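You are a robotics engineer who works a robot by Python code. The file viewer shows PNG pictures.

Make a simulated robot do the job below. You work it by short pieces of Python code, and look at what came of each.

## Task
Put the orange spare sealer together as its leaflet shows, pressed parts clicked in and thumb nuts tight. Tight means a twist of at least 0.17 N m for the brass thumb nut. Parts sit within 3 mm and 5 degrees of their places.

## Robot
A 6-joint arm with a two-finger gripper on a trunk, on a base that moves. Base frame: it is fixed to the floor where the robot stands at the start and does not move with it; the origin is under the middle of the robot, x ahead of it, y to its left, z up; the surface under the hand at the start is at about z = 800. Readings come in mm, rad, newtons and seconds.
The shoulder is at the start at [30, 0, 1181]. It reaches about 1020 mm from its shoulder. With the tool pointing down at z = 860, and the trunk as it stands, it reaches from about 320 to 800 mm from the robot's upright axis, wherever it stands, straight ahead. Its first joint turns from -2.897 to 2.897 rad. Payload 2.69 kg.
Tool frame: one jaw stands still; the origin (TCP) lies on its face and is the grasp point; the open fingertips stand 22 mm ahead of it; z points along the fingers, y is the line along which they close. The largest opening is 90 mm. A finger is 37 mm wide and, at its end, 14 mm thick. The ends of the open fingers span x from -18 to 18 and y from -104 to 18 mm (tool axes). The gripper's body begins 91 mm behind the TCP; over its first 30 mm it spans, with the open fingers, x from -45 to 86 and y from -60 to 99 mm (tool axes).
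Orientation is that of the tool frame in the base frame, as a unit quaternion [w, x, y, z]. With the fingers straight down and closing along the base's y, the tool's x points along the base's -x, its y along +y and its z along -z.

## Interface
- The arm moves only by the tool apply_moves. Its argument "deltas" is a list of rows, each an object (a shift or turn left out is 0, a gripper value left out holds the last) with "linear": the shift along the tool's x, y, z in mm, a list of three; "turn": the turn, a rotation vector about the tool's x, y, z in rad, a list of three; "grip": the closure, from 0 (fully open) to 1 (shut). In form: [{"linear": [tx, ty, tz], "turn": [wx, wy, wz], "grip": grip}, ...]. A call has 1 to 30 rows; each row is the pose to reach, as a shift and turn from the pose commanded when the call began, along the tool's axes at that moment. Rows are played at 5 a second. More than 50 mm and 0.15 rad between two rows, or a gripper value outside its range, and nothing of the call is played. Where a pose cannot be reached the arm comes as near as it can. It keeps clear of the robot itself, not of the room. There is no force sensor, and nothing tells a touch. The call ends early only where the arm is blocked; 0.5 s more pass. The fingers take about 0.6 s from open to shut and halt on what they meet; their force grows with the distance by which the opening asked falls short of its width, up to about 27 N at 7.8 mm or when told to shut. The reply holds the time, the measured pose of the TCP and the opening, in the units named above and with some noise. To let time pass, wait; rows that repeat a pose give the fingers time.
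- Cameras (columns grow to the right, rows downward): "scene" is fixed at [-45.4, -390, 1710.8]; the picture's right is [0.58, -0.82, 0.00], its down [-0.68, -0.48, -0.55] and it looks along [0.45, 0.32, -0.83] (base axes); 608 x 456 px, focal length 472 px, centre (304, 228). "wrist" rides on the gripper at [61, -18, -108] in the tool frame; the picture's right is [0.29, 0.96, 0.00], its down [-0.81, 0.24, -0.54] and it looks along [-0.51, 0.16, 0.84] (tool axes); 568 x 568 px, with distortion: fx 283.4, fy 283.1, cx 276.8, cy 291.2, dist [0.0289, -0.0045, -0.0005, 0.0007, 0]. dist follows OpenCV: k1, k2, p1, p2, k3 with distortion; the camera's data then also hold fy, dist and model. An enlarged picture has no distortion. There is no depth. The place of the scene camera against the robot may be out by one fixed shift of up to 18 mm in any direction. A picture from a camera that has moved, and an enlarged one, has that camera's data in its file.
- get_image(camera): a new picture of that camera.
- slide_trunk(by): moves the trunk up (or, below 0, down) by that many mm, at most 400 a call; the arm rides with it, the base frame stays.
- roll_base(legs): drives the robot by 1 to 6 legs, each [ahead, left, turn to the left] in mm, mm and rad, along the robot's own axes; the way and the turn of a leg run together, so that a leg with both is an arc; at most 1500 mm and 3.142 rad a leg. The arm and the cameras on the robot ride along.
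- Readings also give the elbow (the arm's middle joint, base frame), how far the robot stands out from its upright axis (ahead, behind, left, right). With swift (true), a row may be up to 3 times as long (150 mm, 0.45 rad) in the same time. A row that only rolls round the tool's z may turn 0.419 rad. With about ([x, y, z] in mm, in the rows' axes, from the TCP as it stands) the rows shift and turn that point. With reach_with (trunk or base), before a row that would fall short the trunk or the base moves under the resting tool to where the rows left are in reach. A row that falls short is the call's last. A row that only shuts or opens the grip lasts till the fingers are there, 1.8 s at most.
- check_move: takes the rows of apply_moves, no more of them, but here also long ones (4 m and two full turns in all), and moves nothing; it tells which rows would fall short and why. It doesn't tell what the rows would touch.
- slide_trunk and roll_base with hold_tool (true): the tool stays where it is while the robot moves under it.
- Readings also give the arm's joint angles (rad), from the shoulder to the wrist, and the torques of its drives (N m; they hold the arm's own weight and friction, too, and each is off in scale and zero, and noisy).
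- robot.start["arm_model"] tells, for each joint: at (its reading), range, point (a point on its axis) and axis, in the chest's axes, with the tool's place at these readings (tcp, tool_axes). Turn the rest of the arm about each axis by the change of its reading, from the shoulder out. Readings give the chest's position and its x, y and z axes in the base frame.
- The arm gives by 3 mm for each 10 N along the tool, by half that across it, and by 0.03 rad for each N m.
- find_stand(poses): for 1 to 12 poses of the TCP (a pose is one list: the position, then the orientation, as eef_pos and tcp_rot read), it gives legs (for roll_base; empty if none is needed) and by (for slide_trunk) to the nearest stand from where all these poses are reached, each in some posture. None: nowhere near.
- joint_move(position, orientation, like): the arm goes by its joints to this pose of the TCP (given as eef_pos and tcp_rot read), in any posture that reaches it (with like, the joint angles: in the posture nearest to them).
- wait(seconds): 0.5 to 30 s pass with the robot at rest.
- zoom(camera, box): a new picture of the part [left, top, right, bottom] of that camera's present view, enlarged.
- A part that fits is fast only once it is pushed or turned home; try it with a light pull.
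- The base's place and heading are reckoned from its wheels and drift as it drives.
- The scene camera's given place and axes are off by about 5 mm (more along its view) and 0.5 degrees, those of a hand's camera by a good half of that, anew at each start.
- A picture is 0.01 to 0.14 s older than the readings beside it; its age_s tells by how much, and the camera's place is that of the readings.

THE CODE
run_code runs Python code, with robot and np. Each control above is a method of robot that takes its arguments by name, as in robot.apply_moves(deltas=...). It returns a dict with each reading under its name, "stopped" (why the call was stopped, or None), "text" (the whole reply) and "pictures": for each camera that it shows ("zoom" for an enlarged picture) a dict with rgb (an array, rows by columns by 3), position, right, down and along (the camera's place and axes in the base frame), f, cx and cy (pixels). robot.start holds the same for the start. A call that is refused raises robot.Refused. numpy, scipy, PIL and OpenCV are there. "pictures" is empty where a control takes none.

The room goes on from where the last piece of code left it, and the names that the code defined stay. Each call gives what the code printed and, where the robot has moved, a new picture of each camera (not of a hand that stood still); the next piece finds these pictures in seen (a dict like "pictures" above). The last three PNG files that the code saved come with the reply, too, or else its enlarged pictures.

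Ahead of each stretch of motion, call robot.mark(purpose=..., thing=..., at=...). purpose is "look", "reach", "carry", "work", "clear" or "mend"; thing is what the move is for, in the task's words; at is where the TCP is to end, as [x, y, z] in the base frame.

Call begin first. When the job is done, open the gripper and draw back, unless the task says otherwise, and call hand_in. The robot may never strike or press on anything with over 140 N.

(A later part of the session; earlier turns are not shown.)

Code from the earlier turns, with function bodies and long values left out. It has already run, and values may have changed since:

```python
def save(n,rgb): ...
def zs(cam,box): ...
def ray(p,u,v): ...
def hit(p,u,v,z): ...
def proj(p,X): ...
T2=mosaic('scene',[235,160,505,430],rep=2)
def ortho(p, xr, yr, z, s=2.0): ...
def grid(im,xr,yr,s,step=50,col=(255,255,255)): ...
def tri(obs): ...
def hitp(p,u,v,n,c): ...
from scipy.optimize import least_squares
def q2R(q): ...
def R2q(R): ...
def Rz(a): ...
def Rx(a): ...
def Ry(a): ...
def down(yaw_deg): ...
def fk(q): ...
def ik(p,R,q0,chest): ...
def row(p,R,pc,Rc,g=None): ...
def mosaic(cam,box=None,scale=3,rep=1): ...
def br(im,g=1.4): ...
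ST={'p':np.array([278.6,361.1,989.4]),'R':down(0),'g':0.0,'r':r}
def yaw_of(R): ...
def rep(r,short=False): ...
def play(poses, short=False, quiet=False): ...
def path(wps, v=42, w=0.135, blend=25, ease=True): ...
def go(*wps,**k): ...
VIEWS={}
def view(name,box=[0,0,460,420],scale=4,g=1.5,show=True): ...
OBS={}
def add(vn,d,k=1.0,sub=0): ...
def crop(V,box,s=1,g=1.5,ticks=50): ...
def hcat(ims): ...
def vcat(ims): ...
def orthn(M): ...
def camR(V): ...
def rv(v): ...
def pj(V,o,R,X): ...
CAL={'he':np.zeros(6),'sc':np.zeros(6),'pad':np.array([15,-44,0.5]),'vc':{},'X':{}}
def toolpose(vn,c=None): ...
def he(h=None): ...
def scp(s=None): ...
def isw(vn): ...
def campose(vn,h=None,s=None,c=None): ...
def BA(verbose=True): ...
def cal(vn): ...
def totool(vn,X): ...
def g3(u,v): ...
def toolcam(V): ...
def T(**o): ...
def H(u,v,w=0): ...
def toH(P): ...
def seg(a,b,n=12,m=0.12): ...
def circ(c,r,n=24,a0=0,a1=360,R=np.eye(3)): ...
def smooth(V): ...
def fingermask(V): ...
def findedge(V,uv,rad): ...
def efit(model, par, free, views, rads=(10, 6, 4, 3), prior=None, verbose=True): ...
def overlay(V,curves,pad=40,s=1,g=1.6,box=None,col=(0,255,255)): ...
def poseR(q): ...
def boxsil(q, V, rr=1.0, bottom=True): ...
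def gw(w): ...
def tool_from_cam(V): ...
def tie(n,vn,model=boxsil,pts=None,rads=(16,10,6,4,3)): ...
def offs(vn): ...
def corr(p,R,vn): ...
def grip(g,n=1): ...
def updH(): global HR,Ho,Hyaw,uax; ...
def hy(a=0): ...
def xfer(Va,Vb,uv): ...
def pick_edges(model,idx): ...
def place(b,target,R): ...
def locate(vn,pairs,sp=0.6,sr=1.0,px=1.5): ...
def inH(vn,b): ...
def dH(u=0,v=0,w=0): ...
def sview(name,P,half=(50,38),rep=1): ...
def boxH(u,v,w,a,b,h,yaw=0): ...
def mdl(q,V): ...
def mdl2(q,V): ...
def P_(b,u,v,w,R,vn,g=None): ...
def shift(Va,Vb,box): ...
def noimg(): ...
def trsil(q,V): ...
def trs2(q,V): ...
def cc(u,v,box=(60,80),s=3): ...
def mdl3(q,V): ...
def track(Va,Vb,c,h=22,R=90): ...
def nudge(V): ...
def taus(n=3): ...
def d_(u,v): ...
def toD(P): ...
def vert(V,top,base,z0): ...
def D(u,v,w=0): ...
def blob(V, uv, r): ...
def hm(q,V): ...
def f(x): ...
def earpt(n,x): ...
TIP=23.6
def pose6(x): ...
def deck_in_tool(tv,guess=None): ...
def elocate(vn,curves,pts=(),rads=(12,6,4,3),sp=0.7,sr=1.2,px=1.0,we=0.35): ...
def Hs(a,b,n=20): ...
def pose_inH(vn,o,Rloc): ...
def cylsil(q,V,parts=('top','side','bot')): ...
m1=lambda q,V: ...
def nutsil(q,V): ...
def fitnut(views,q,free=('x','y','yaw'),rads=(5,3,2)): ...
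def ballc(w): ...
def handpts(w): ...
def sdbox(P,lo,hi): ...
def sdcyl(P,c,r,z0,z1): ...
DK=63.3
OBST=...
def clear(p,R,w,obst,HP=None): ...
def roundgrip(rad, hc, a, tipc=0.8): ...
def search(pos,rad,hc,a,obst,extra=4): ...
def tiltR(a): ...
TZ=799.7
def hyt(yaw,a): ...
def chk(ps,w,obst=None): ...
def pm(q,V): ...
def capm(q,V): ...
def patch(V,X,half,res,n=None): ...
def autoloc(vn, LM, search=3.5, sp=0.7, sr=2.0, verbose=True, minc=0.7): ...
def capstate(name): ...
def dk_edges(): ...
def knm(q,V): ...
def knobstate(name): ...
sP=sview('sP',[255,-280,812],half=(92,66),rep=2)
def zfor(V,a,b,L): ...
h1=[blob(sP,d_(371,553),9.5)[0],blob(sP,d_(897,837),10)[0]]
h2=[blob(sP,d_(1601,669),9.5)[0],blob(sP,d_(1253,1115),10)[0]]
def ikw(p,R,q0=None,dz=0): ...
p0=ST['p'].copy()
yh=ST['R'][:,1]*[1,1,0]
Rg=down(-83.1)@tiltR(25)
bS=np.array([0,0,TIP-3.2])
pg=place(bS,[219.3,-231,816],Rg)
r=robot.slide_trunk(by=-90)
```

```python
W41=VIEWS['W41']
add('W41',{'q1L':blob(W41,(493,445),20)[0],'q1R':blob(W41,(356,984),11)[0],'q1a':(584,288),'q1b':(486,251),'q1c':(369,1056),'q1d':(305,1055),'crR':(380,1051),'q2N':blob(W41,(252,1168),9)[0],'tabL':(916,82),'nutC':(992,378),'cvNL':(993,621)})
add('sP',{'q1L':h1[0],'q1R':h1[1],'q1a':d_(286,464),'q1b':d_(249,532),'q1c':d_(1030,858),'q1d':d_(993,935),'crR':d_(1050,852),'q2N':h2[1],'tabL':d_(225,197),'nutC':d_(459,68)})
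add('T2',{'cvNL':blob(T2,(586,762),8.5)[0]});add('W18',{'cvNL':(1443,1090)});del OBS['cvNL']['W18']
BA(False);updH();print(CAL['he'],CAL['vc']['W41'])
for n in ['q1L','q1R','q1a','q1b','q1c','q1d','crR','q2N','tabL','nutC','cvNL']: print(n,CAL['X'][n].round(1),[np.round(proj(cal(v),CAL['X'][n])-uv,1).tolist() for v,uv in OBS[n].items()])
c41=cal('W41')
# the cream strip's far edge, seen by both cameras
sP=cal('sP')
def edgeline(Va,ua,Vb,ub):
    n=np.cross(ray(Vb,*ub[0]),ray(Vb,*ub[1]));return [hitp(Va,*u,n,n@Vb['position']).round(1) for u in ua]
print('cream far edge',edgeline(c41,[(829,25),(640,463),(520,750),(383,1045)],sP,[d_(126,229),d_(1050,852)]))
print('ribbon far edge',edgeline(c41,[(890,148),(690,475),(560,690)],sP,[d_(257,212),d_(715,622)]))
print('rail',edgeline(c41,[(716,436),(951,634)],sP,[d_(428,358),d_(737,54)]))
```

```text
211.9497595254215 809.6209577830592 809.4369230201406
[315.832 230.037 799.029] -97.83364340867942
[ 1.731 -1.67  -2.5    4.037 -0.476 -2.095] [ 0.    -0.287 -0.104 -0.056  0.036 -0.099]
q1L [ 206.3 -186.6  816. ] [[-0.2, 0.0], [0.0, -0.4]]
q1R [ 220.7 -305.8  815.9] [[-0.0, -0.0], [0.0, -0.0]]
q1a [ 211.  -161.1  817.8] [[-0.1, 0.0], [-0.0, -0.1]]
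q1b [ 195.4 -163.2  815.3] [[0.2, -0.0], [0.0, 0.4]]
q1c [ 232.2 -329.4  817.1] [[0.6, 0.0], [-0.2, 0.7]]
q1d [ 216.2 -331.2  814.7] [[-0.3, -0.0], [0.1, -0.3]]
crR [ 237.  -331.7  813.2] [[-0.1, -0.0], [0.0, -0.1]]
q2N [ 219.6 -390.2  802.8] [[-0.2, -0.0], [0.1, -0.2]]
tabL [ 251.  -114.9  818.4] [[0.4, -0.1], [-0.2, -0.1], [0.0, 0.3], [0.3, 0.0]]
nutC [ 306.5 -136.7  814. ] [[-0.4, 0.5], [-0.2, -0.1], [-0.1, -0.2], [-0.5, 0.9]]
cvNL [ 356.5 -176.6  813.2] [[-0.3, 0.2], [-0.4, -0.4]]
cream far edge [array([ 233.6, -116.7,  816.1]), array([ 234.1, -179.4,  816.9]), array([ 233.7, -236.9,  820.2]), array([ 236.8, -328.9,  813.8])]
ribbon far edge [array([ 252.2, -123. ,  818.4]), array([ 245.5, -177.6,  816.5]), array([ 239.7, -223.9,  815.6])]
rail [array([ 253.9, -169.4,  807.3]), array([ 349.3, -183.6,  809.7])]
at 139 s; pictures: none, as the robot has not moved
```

```python
def stripgrip(W,Dd,a,roll=0,give=0.7):
    # fixed pad on the top edge, fingertip Dd below it. Returns tool z of that edge, opening, pad angle, ball angle
    ar=np.radians(a);rel=np.radians(a-roll);z0=TIP-Dd/np.cos(ar)
    e=np.array([-W*np.cos(rel)+give,z0-W*np.sin(rel)])
    ws=np.arange(W+8,0,-0.02);d=[np.linalg.norm(ballc(w)-e) for w in ws];i=np.nonzero(np.array(d)<=10)[0]
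    if len(i)==0: return None
    w=ws[i[0]];n=e-ballc(w);ang=np.degrees(np.arctan2(n[1],n[0]))
    return round(z0,1),round(w,1),round(a-roll,1),round(ang-(a-roll),1)
for a in (28,31,33,35,37): print(a,[stripgrip(16,Dd,a,8.5) for Dd in (3,4.2,5)],stripgrip(16,3,a,0))
Rg=down(-83.1)@tiltR(34);print(ikw([205,-231,830],Rg,ST['r']['joint angles']))
```

```text
28 [None, None, (np.float64(17.9), np.float64(10.7), 19.5, np.float64(31.1))] (np.float64(20.2), np.float64(8.7), 28, np.float64(30.3))
31 [None, (np.float64(18.7), np.float64(10.3), 22.5, np.float64(29.3)), (np.float64(17.8), np.float64(11.7), 22.5, np.float64(17.8))] (np.float64(20.1), np.float64(9.9), 31, np.float64(15.6))
33 [None, (np.float64(18.6), np.float64(11.0), 24.5, np.float64(19.9)), (np.float64(17.6), np.float64(12.1), 24.5, np.float64(10.4))] (np.float64(20.0), np.float64(10.2), 33, np.float64(8.3))
35 [(np.float64(19.9), np.float64(8.7), 26.5, np.float64(32.8)), (np.float64(18.5), np.float64(11.4), 26.5, np.float64(12.2)), (np.float64(17.5), np.float64(12.3), 26.5, np.float64(3.6))] (np.float64(19.9), np.float64(10.4), 35, np.float64(1.9))
37 [(np.float64(19.8), np.float64(9.8), 28.5, np.float64(21.3)), (np.float64(18.3), np.float64(11.7), 28.5, np.float64(5.1)), (np.float64(17.3), np.float64(12.4), 28.5, np.float64(-2.9))] (np.float64(19.8), np.float64(10.5), 37, np.float64(-4.2))
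(array([ 0.92,  0.14,  0.  ,  2.51,  1.28,  0.53, -0.62]), np.float64(0.0))
at 139 s; pictures: none, as the robot has not moved
```

```python
e0,e1=CAL['X']['q1a'],CAL['X']['q1c'];dq=(e1-e0)/np.linalg.norm(e1-e0);ec=e0+dq*72;yq=np.degrees(np.arctan2(dq[1],dq[0]));print(ec,yq)
Rg=down(yq)@tiltR(34);bS=np.array([0,-0.9,18.3])
pg,Rg_=corr(place(bS,ec,Rg),Rg,'W41')
play(path([(pg-Rg[:,2]*14+Rg[:,1]*0.7,Rg_,gw(17.5)),(pg,Rg_,gw(17.5))],v=9,w=0.06,blend=3))
V=view('W42',[170,130,360,400],scale=4,g=1.4)
```

```text
[ 220.011 -232.546  817.545] -82.82714812106691
t 140.5 pos [ 209.7 -234.   832.3] err [-0.66  -1.036 -0.616] rot err mrad [ 2. -1.  5.] yaw -82.79 open 17.0 stop None
   q [0.929, 0.134, 0.0, 2.496, 1.248, 0.539, -0.597] tau [1.09, -14.19, -1.59, -9.03, 0.41, 0.3, 0.11] chest [-139.8, -0.9, 940.9]
at 141 s; pictures: scene, wrist, W42.png
```

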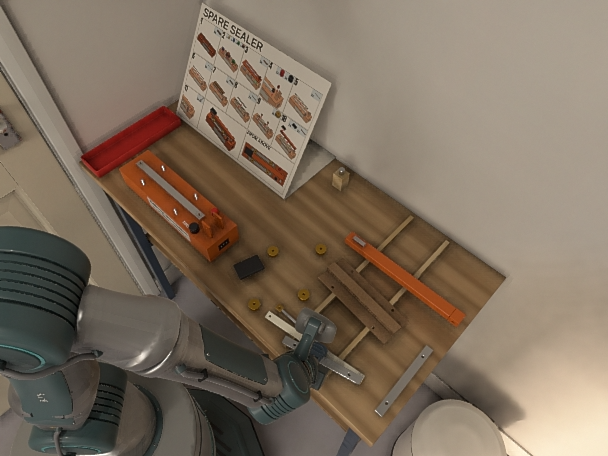

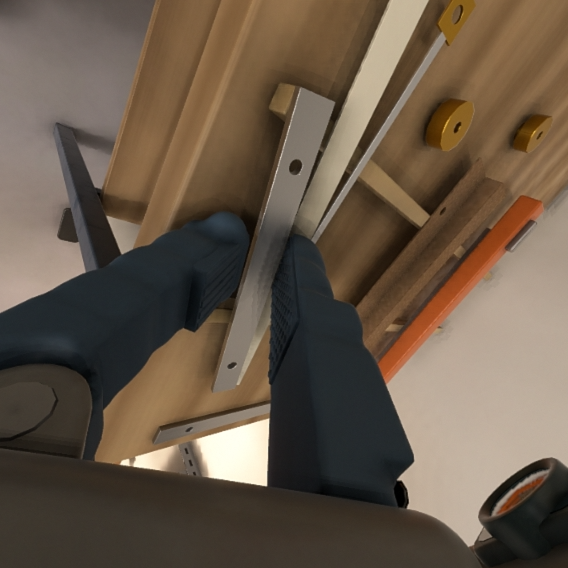

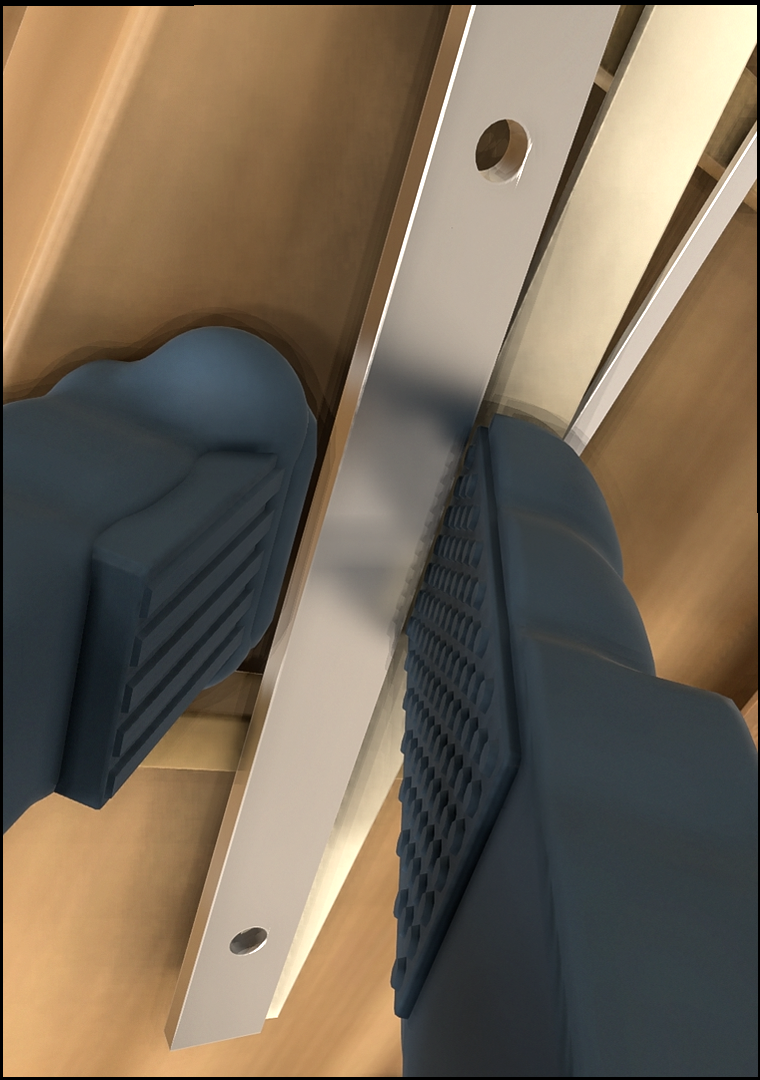

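View /tmp/W42.png

```text
The path /tmp/W42.png does not exist. Please provide a valid path.
```

```python
import inspect
import os
print(os.getcwd()); print(sorted(os.listdir('.'))[:200])
save('a.png',br(VIEWS['W42']['rgb'],1.5))
```

```text
/workdir/runs/start0
['.link', '.mark', '.new', '.shown', 'W10.png', 'W12.png', 'W13.png', 'W14.png', 'W15.png', 'W16.png', 'W17.png', 'W18.png', 'W19.png', 'W2.png', 'W20.png', 'W27.png', 'W28.png', 'W29.png', 'W3.png', 'W30.png', 'W35.png', 'W37.png', 'W4.png', 'W41.png', 'W42.png', 'W5.png', 'W6.png', 'W7.png', 'W8.png', 'W9.png', 'a.png', 'b.png', 'g.png', 'h_fuse.png', 'leaf.png', 'leafrect.png', 'now.json', 'o.png', 'pics', 'printed.txt', 't1.png', 't2.png', 'w.png', 'z.png']
at 141 s; pictures: a.png
```

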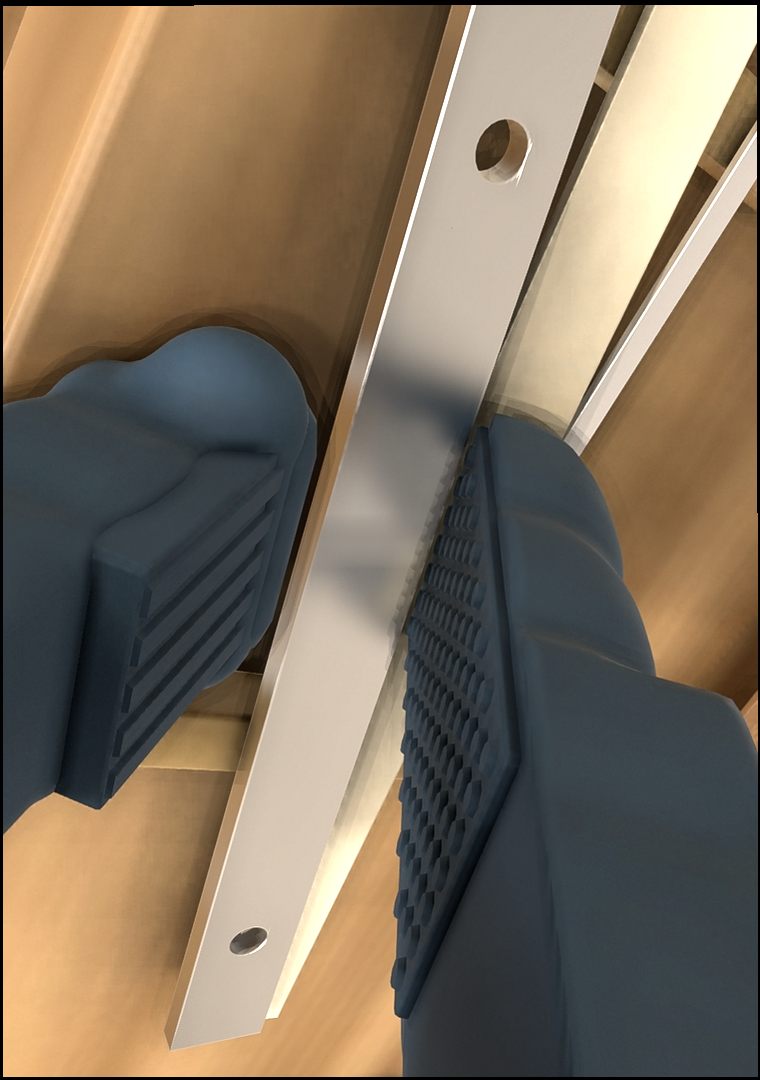

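```python
robot.mark(purpose='reach',thing='clamp strip lying on the cream strip',at=ST['p'].tolist())
grip(1.0)
V=view('W43',[130,130,320,400],4)
```

```text
t 141.2 pos [ 210.  -233.6  832.4] err [-0.36  -0.636 -0.516] rot err mrad [3. 4. 6.] yaw -82.73 open 0.1 stop None
at 141 s; pictures: scene, wrist, W43.png
```

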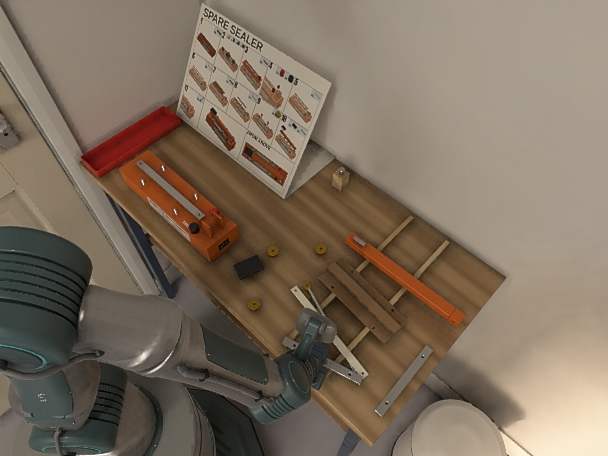

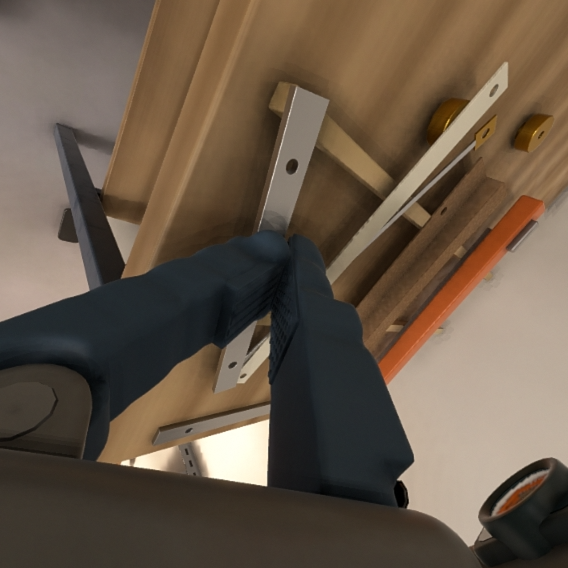

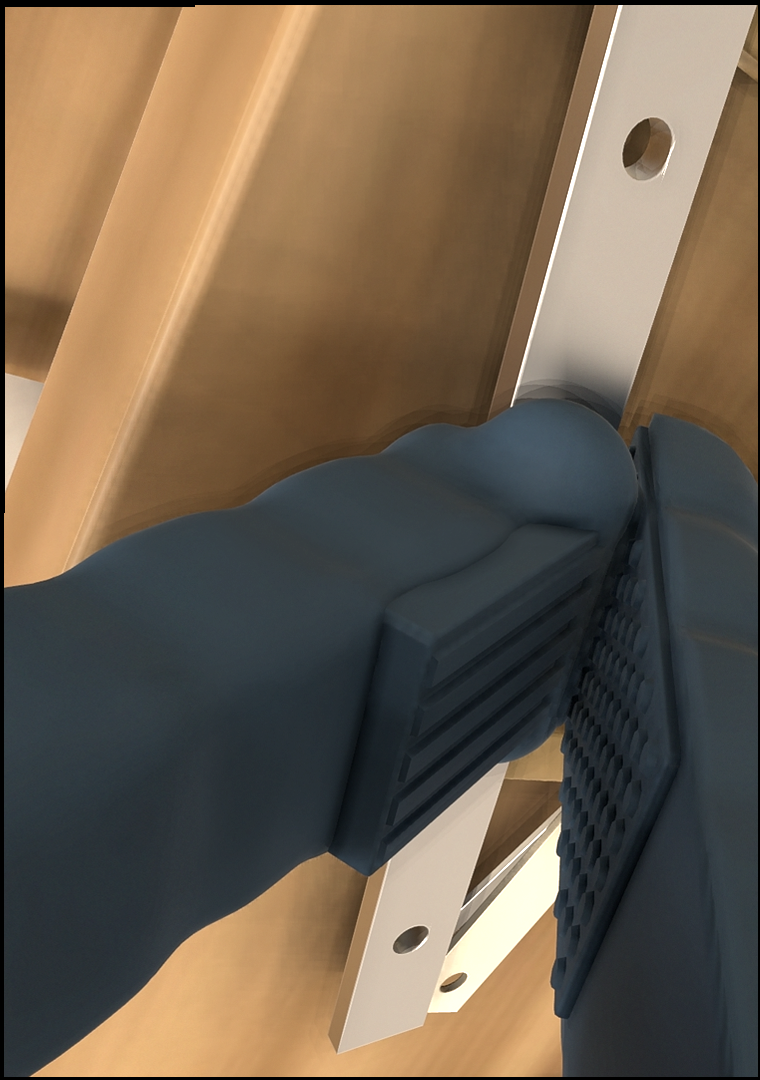

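```python
V=view('W44',[130,40,568,460],4)
S=sview('S44',(250,-250,810),half=(80,70),rep=2);save('a.png',br(S['rgb'],1.3))
print(toolpose('W44'), toolpose('W42'))
```

```text
(array([ 210.519, -233.734,  832.258]), array([[-0.125,  0.823,  0.554],
       [ 0.992,  0.103,  0.07 ],
       [ 0.001,  0.558, -0.83 ]])) (array([ 209.82 , -232.956,  833.173]), array([[-0.124,  0.822,  0.555],
       [ 0.992,  0.103,  0.07 ],
       [ 0.   ,  0.56 , -0.829]]))
at 141 s; pictures: W44.png, a.png
```

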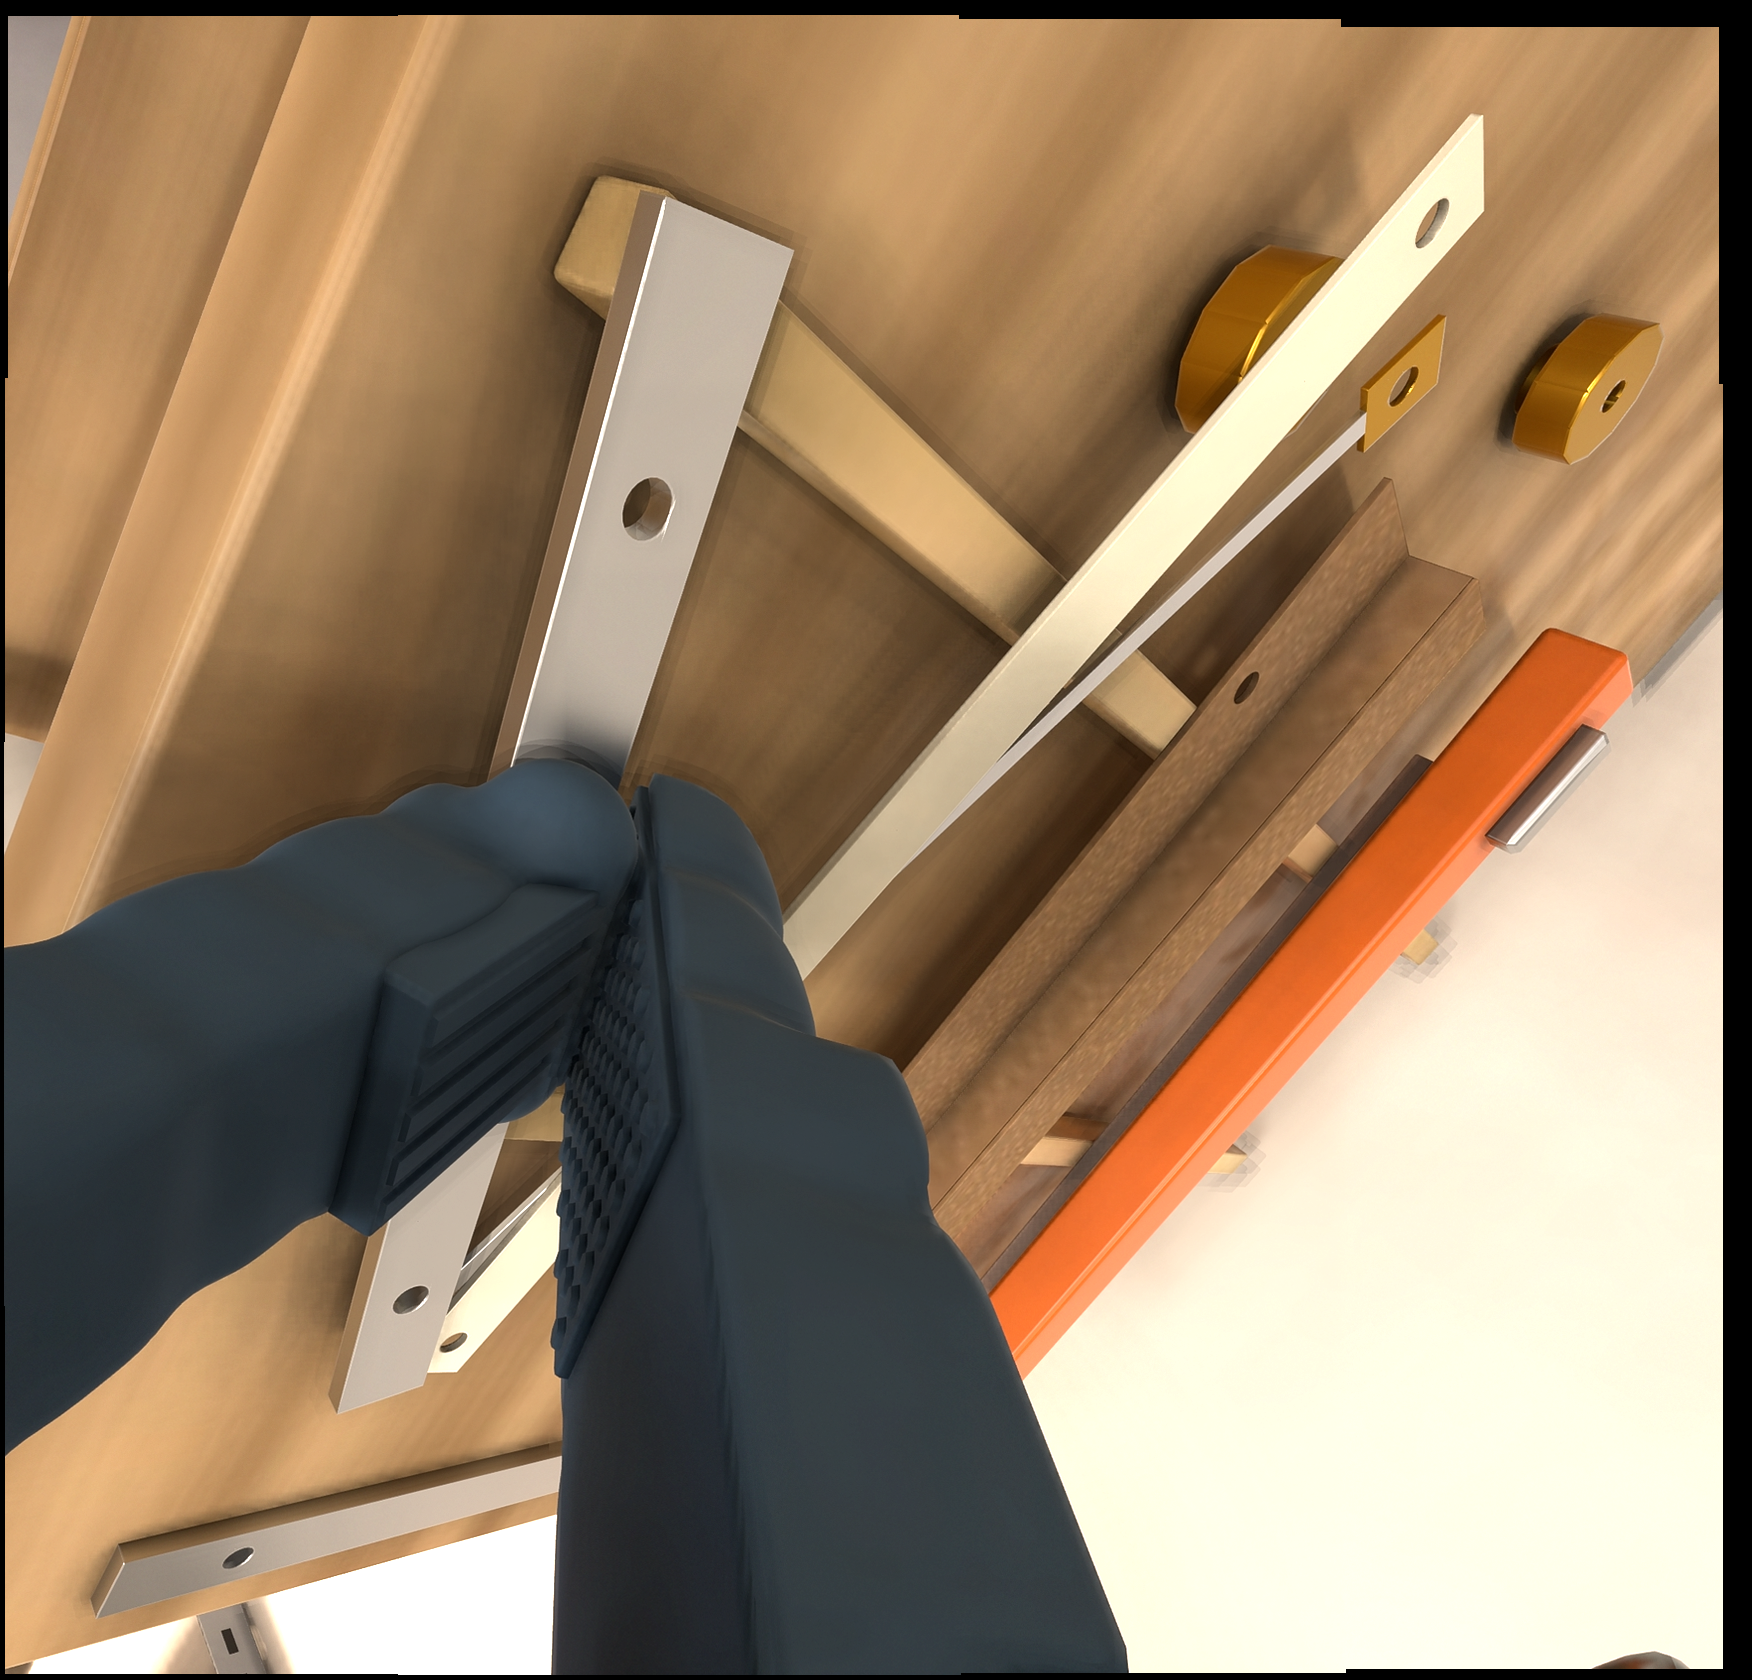

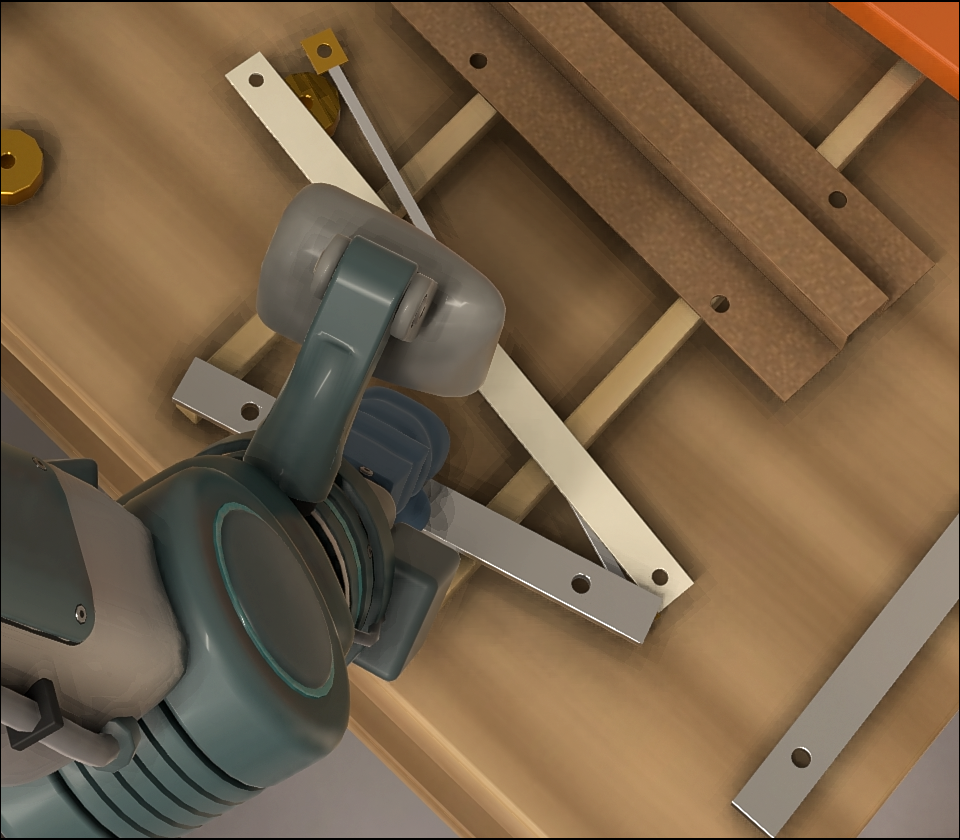

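```python
pts={'cLh':((1432,222),(256,80)),'cLn':((1483,116),(225,76)),'cLf':((1483,210),(260,52)),'cRh':((453,1342),(660,577)),'cRf':((456,1371),(693,582)),
'tab':((1403,385),(324,51)),'t1':((1446,315),(301,39)),'t2':((1438,385),(331,28)),'t3':((1364,451),(347,62)),'t4':((1367,390),(317,74)),
'kL':((648,508),(250,411)),'kR':((411,1299),(581,583)),'k1':((666,198),(172,398)),'k2':((793,250),(196,358)),'k3':((338,1412),(642,642)),'k4':((423,1385),(663,600)),
'covh':((1246,688),(478,61)),'k2h':((238,1557),(801,757))}
PT={}
for n,(a_,b_) in pts.items():
    PT[n],res=T(W44=a_,S44=b_);print(n,PT[n].round(1),res)
S=VIEWS['S44'];V=VIEWS['W44']
save('a.png',hcat([crop(S,[540,470,720,660],4,1.2),crop(V,[320,1140,580,1430],3,1.2)]))
```

```text
cLh [ 300.5 -120.5  822.6] [0.26 0.26]
cLn [ 295.  -111.1  823.6] [0.3 0.3]
cLf [ 309.9 -115.2  823. ] [0.15 0.15]
cRh [ 239.2 -325.4  811.4] [0.09 0.09]
cRf [ 244.  -334.8  811. ] [0.03 0.03]
tab [ 324.4 -132.5  820.5] [0.14 0.14]
t1 [ 323.5 -123.2  820.4] [0.19 0.19]
t2 [ 333.  -129.4  821.2] [0.08 0.08]
t3 [ 325.6 -141.6  820.6] [0.13 0.13]
t4 [ 315.7 -136.   820.4] [0.42 0.42]
kL [ 205.1 -187.5  815.5] [0.1 0.1]
kR [ 221.4 -306.2  815.4] [0.02 0.02]
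k1 [ 193.5 -164.2  816.1] [0.14 0.14]
k2 [ 209.2 -162.1  815.7] [0.07 0.07]
k3 [ 217.1 -331.8  815.3] [0.03 0.03]
k4 [ 232.5 -330.1  815.3] [0.3 0.3]
covh [ 356.3 -176.9  813.1] [0.06 0.06]
k2h [ 219.7 -390.2  803.3] [0.04 0.04]
at 141 s; pictures: a.png
```

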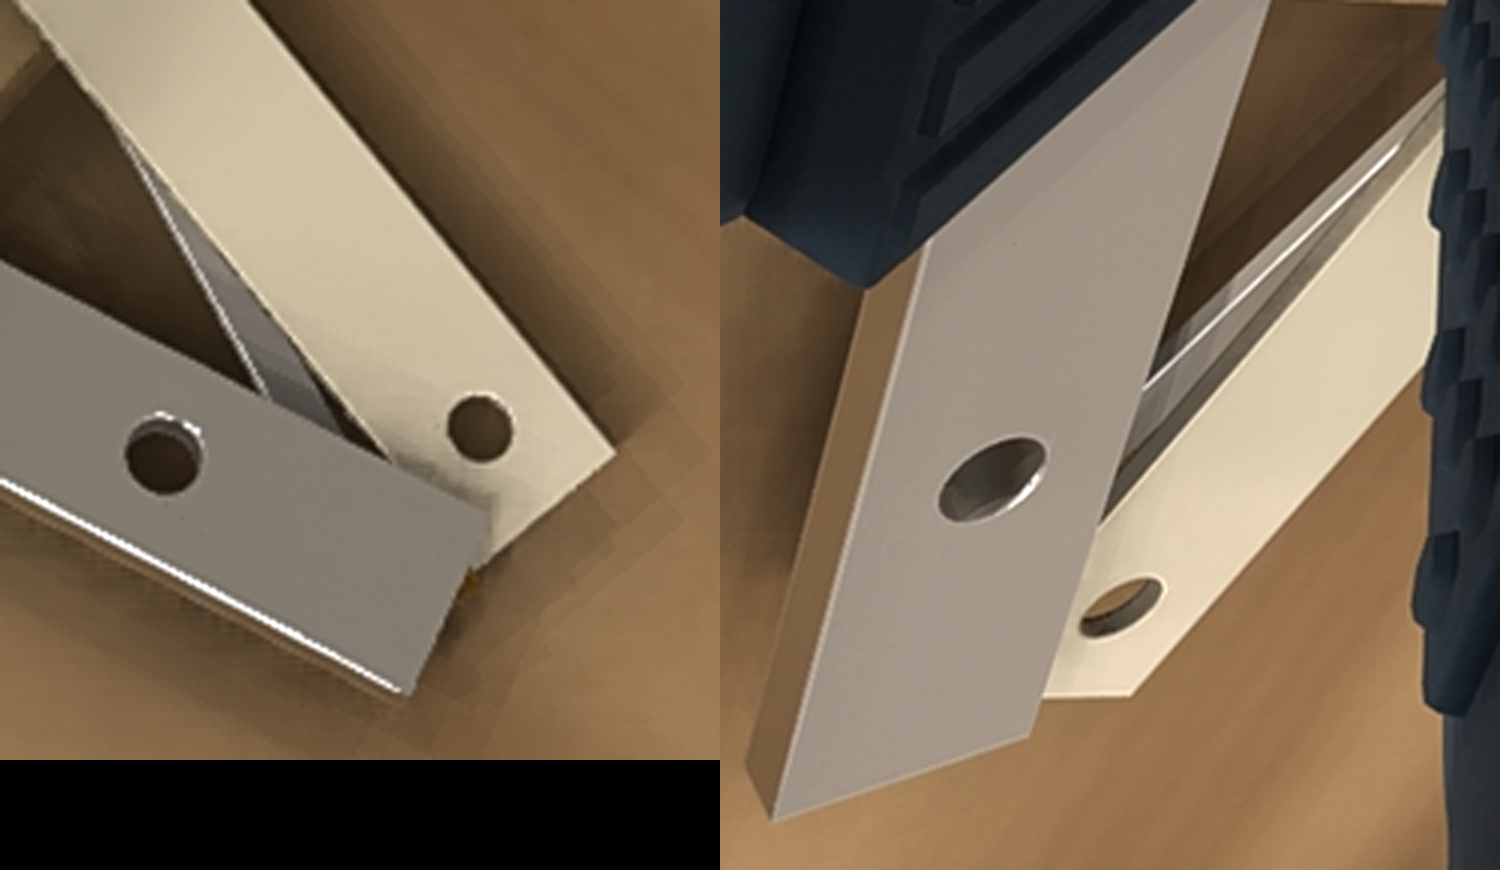

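```python
A_=PT['cLh'];dS=PT['cRh']-A_;LS=np.linalg.norm(dS);dS/=LS;nS=np.cross([0,0,1],dS);nS/=np.linalg.norm(nS);uS=np.cross(dS,nS)
print(LS,dS,nS,uS)
sn=lambda P:np.round([(P-A_)@dS,(P-A_)@nS,(P-A_)@uS],1)
S=cal('S44')
# right rail's left/right top edges, left rail
for nm,uv in {'rrL1':(566,421),'rrL2':(679,299),'rrR1':(581,446),'rrR2':(699,318),'rrL3':(487,507),'rrL4':(532,459),'lrR1':(394,187),'lrR2':(495,111)}.items():
    P=hit(S,*uv,811.7);print(nm,P.round(1),sn(P))
for nm,uv in {'w1':(333,68),'w2':(423,228),'w3':(578,516),'w4':(612,567)}.items():
    for z in (812,816,820): 
        P=hit(S,*uv,z);print(nm,z,P.round(1),sn(P))
```

```text
214.15827750340364 [-0.286 -0.957 -0.052] [ 0.958 -0.287  0.   ] [-0.015 -0.05   0.999]
rrL1 [ 264.6 -273.2  811.7] [157.    9.4  -2.7]
rrL2 [ 322.7 -281.2  811.7] [148.   67.4  -3.2]
rrR1 [ 260.3 -281.8  811.7] [166.4   7.8  -2.2]
rrR2 [ 320.9 -290.3  811.7] [157.2  68.2  -2.7]
rrL3 [ 225.4 -267.9  811.7] [163.1 -29.6  -2.4]
rrL4 [ 247.3 -271.1  811.7] [159.9  -7.8  -2.6]
lrR1 [ 299.7 -179.8  811.7] [57.6 16.3 -7.9]
lrR2 [ 344.3 -192.2  811.7] [56.7 62.5 -8. ]
w1 812 [ 324.4 -136.5  812. ] [  9.   27.5 -10.2]
w1 816 [ 322.7 -137.5  816. ] [10.3 26.2 -6.1]
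w1 820 [ 321.1 -138.6  820. ] [11.6 24.9 -2. ]
w2 812 [ 293.  -196.6  812. ] [75.5 14.7 -6.7]
w2 816 [ 291.5 -197.4  816. ] [76.5 13.4 -2.6]
w2 820 [ 290.  -198.2  820. ] [77.5 12.2  1.4]
w3 812 [ 240.1 -293.5  812. ] [183.4  -8.2  -1. ]
w3 816 [ 238.9 -293.9  816. ] [183.9  -9.3   3. ]
w3 820 [ 237.6 -294.3  820. ] [184.4 -10.4   7. ]
w4 812 [ 232.6 -311.2  812. ] [202.5 -10.3  -0. ]
w4 816 [ 231.4 -311.6  816. ] [202.9 -11.4   4. ]
w4 820 [ 230.1 -311.9  820. ] [203.4 -12.5   8. ]
at 141 s; pictures: none, as the robot has not moved
```

```python
def obox(c,ax,half):
    c=np.array(c,float);ax=np.array(ax,float)
    return lambda Q: sdbox((Q-c)@ax.T,-np.array(half),np.array(half))
def barbox(a,b,wd,ztop,th):
    a=np.array(a,float)[:2];b=np.array(b,float)[:2];d=b-a;l=np.linalg.norm(d);d/=l
    return obox([*((a+b)/2),ztop-th/2],[[d[0],d[1],0],[-d[1],d[0],0],[0,0,1]],[l/2,wd/2,th/2])
SP=lambda s,n,h: A_+s*dS+n*nS+h*uS
OB={'table':lambda Q:Q[:,2]-TZ,'clamp1':barbox((PT['k1']+PT['k2'])/2,(PT['k3']+PT['k4'])/2,16,815.5,3.8),
 'railR':barbox((195,-268.3),(520,-312.5),9.2,811.8,12),'railL':barbox((195,-170),(520,-203),9.2,811.8,12),
 'cream':obox(SP(107,0,-0.75),[dS,nS,uS],[116,8,0.75])}
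def edgegrip(W,a,below=1.0,give=0.7):
    ar=np.radians(a);y=-(W+10-give)*np.cos(ar)-below*np.sin(ar);w=-y-10
    z0=ballc(w)[1]+(W+10-give)*np.sin(ar)-below*np.cos(ar);return z0,w
z0,wc=edgegrip(16,19);print(z0,wc)
R0=np.stack([-dS,nS,np.cross(-dS,nS)],1);Rg=R0@tiltR(19);print(Rg.round(3),yaw_of(Rg))
pg=place((0,0,z0),SP(132,8,0),Rg);print(pg)
p2=pg+nS*2.2+[0,0,0.8];p1=p2-Rg[:,2]*20
p0=ST['p']+[4,0,12]
wps=[(p0,ST['R'],1.0),(p1+[-6,0,3],Rg,gw(20.5)),(p2,Rg,gw(20.5))]
ps=path(wps,v=16,w=0.1,blend=10)
for p,R,g in ps:
    P,r=handpts(90*(1-g));Q=P@R.T+p
    print(p.round(1),round(90*(1-g),1),{k_:round(float((f(Q)-r).min()),1) for k_,f in OB.items()})
print(robot.check_move(deltas=[row(p,R,ST['p'],ST['R'],g) for p,R,g in ps])['text'])
print(offs('W44'),offs('W42'))
```

```text
13.21771989282311 14.247188117119872
[[ 0.286  0.901  0.326]
 [ 0.957 -0.287 -0.046]
 [ 0.052  0.325 -0.944]] -107.69303036668036
[ 266.03  -248.439  828.198]
[ 211.9 -233.   837.7] 0.0 {'table': 17.4, 'clamp1': 6.0, 'railR': 14.1, 'railL': 35.6, 'cream': 19.0}
[ 217.7 -234.2  845.4] 1.7 {'table': 24.1, 'clamp1': 9.0, 'railR': 17.5, 'railL': 38.8, 'cream': 19.8}
[ 226.  -237.2  846.6] 5.8 {'table': 22.9, 'clamp1': 7.4, 'railR': 16.1, 'railL': 41.7, 'cream': 16.0}
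[ 234.2 -240.3  847.8] 9.9 {'table': 22.5, 'clamp1': 6.7, 'railR': 15.7, 'railL': 44.5, 'cream': 13.2}
[ 242.5 -243.3  849. ] 14.0 {'table': 22.8, 'clamp1': 7.0, 'railR': 16.5, 'railL': 44.7, 'cream': 11.8}
[ 250.7 -246.3  850.2] 18.1 {'table': 23.4, 'clamp1': 7.9, 'railR': 16.7, 'railL': 44.6, 'cream': 12.5}
[ 258.7 -248.3  845.1] 20.5 {'table': 17.9, 'clamp1': 3.4, 'railR': 11.5, 'railL': 42.1, 'cream': 7.2}
[ 265.7 -248.9  833.3] 20.5 {'table': 6.1, 'clamp1': -0.6, 'railR': 4.5, 'railL': 39.4, 'cream': 1.5}
[ 268.1 -249.1  829. ] 20.5 {'table': 1.7, 'clamp1': -1.4, 'railR': 4.0, 'railL': 39.1, 'cream': 2.7}
every row is in reach
(array([ 0.16 , -0.769, -0.658]), array([[ 1.   , -0.004,  0.003],
       [ 0.004,  1.   , -0.003],
       [-0.003,  0.003,  1.   ]])) (array([-0.54 ,  0.008,  0.257]), array([[ 1.   , -0.003,  0.001],
       [ 0.003,  1.   , -0.002],
       [-0.001,  0.002,  1.   ]]))
at 141 s; pictures: scene, wrist
```

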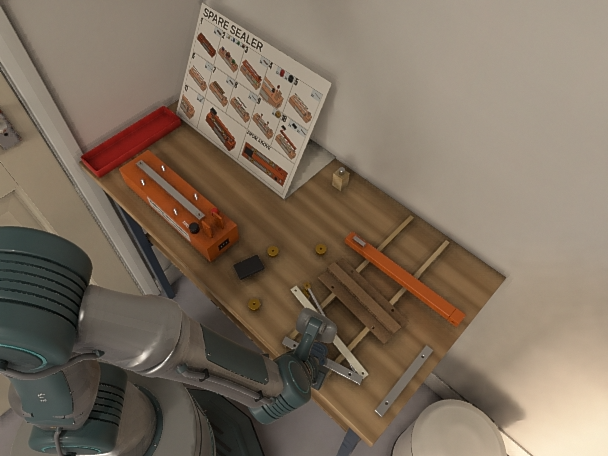

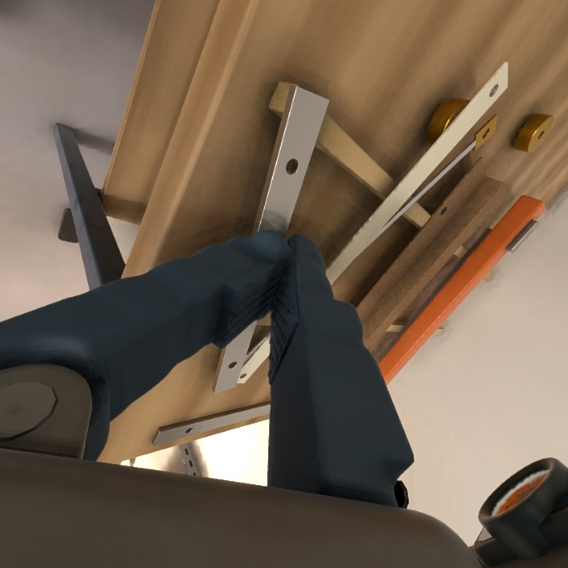

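```python
SG=126
pg=place((0,0,z0),SP(SG,8,0),Rg)
p2=pg+nS*2.2+[0,0,0.8];p1=p2-Rg[:,2]*20
wps=[(ST['p']+[4,0,12],ST['R'],1.0),(p1+[-8,0,2],Rg,gw(20.5)),(p2-Rg[:,2]*12.5,Rg,gw(20.5))]
robot.mark(purpose='reach',thing='cream strip',at=pg.tolist())
go(*wps,v=20,w=0.1,blend=10)
V=view('W45',[130,0,460,420],4)
print(offs('W45'))
```

```text
t 143.6 pos [ 265.4 -243.2  839.6] err [-0.38  -0.444 -1.515] rot err mrad [-3.  2.  6.] yaw -107.31 open 20.9 stop None
   q [0.661, 0.178, 0.0, 2.286, 0.415, 0.414, 0.846] tau [0.74, -17.74, -1.5, -10.2, 0.23, -0.34, 0.07] chest [-139.4, -0.9, 940.9]
(array([-0.635, -0.307, -0.338]), array([[ 1.   , -0.004,  0.002],
       [ 0.004,  1.   ,  0.004],
       [-0.002, -0.004,  1.   ]]))
at 144 s; pictures: scene, wrist, W45.png
```

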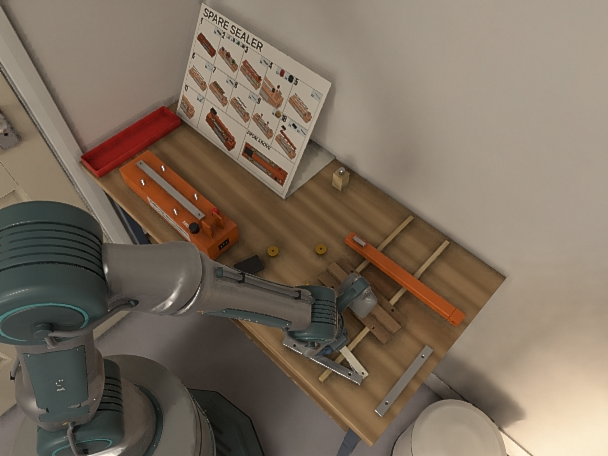

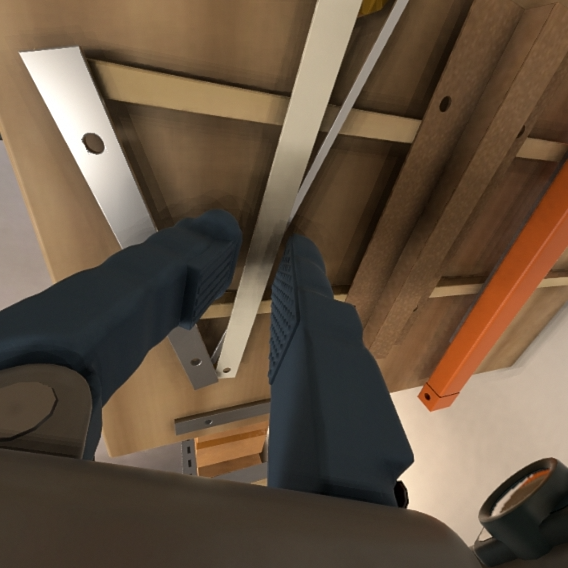

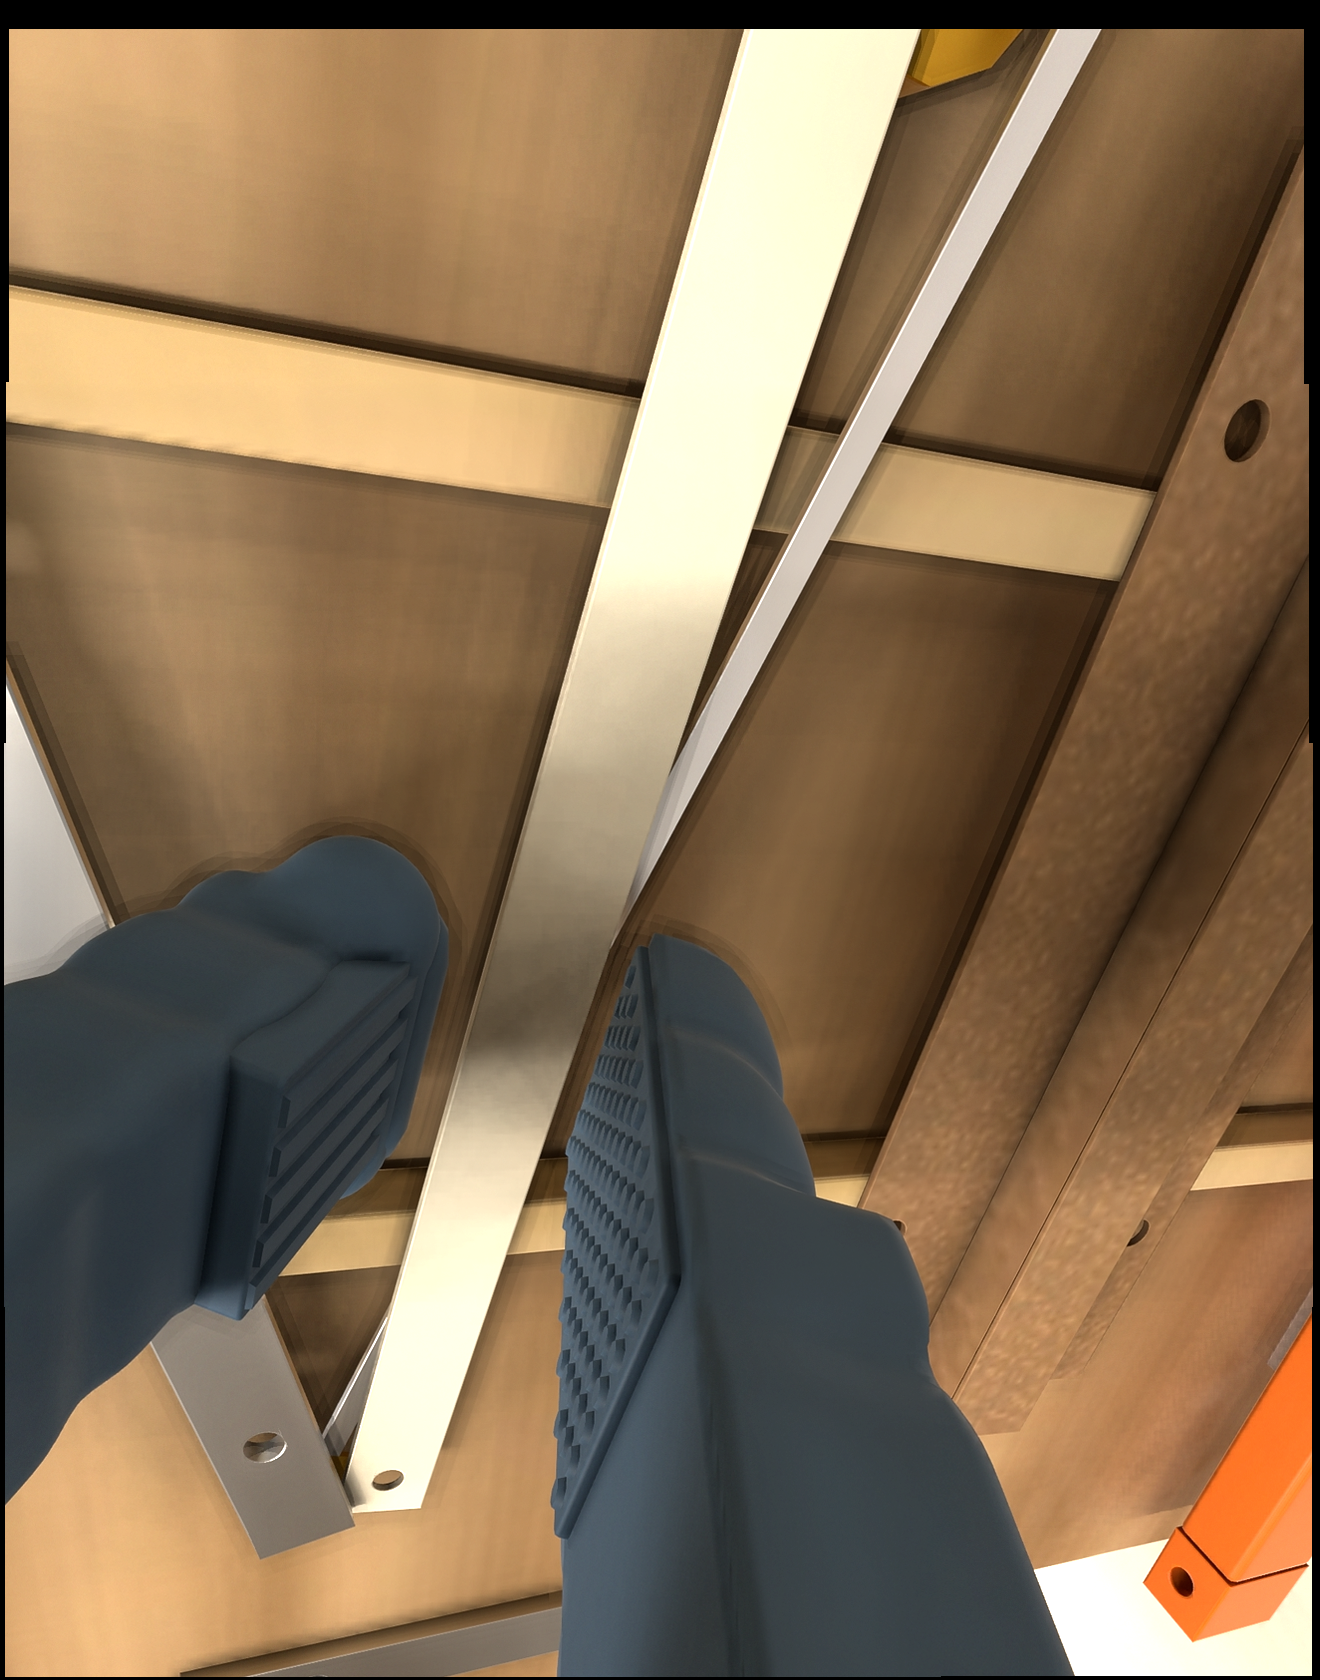

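```python
C=cal('W45')
cur=[seg(SP(-9,8,0),SP(223,8,0),40),seg(SP(-9,-8,0),SP(223,-8,0),40),seg(SP(223,-8,0),SP(223,8,0),5)] if len(inspect.signature(seg).parameters)>2 else None
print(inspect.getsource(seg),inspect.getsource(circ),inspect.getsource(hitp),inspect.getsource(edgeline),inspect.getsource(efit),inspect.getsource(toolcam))
for uv in [(744,32),(640,400),(540,770),(460,1050),(400,1265),(918,32),(790,425),(670,770),(560,1110),(507,1255),(421,1508),(388,1480)]:
    d=ray(C,*uv);o=C['position'];P=o+d*((A_-o)@uS)/(d@uS);print(uv,sn(P))
p,R=toolpose('W45');print('tip',sn(p+R@[0,0,TIP]),sn(p+R@[18,0,TIP]),'ball',sn(p+R@np.r_[0,ballc(20.9)]))
print(T(W45=(388,1480),W44=(453,1342)),T(W45=(1246,430),W44=(1246,688),S44=(478,61)))
```

```text
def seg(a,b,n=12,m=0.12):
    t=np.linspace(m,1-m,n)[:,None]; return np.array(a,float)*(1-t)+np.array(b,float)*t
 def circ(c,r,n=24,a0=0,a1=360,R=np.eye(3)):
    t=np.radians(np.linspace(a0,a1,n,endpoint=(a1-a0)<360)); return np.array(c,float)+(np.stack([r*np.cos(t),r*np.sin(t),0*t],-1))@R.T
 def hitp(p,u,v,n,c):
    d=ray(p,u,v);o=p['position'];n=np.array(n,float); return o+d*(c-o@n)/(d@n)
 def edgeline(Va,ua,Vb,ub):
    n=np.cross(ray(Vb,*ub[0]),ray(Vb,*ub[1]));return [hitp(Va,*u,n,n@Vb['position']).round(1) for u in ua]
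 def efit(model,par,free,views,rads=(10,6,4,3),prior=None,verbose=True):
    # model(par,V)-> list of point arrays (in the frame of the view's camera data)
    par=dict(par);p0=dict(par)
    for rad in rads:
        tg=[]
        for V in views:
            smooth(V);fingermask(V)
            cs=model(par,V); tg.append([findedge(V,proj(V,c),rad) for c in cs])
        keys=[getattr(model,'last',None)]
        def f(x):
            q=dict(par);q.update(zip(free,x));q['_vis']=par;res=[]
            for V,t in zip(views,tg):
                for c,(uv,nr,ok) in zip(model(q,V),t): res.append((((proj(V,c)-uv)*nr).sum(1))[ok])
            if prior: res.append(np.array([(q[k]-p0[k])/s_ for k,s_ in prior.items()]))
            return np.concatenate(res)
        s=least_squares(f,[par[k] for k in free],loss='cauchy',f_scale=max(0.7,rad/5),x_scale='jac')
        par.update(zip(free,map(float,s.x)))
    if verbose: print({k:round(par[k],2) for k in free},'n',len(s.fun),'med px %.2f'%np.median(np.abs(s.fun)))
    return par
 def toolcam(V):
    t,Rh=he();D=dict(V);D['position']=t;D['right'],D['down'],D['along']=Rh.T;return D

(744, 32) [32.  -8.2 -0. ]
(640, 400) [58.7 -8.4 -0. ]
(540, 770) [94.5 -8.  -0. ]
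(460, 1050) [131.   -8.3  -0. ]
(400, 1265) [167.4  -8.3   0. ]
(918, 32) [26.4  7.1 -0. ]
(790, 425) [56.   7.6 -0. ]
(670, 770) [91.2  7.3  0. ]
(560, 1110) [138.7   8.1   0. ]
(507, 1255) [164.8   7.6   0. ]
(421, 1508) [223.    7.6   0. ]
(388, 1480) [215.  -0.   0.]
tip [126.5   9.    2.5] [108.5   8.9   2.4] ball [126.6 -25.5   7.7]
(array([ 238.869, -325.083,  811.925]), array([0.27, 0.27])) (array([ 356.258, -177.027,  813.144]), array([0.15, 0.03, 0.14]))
at 144 s; pictures: none, as the robot has not moved
```

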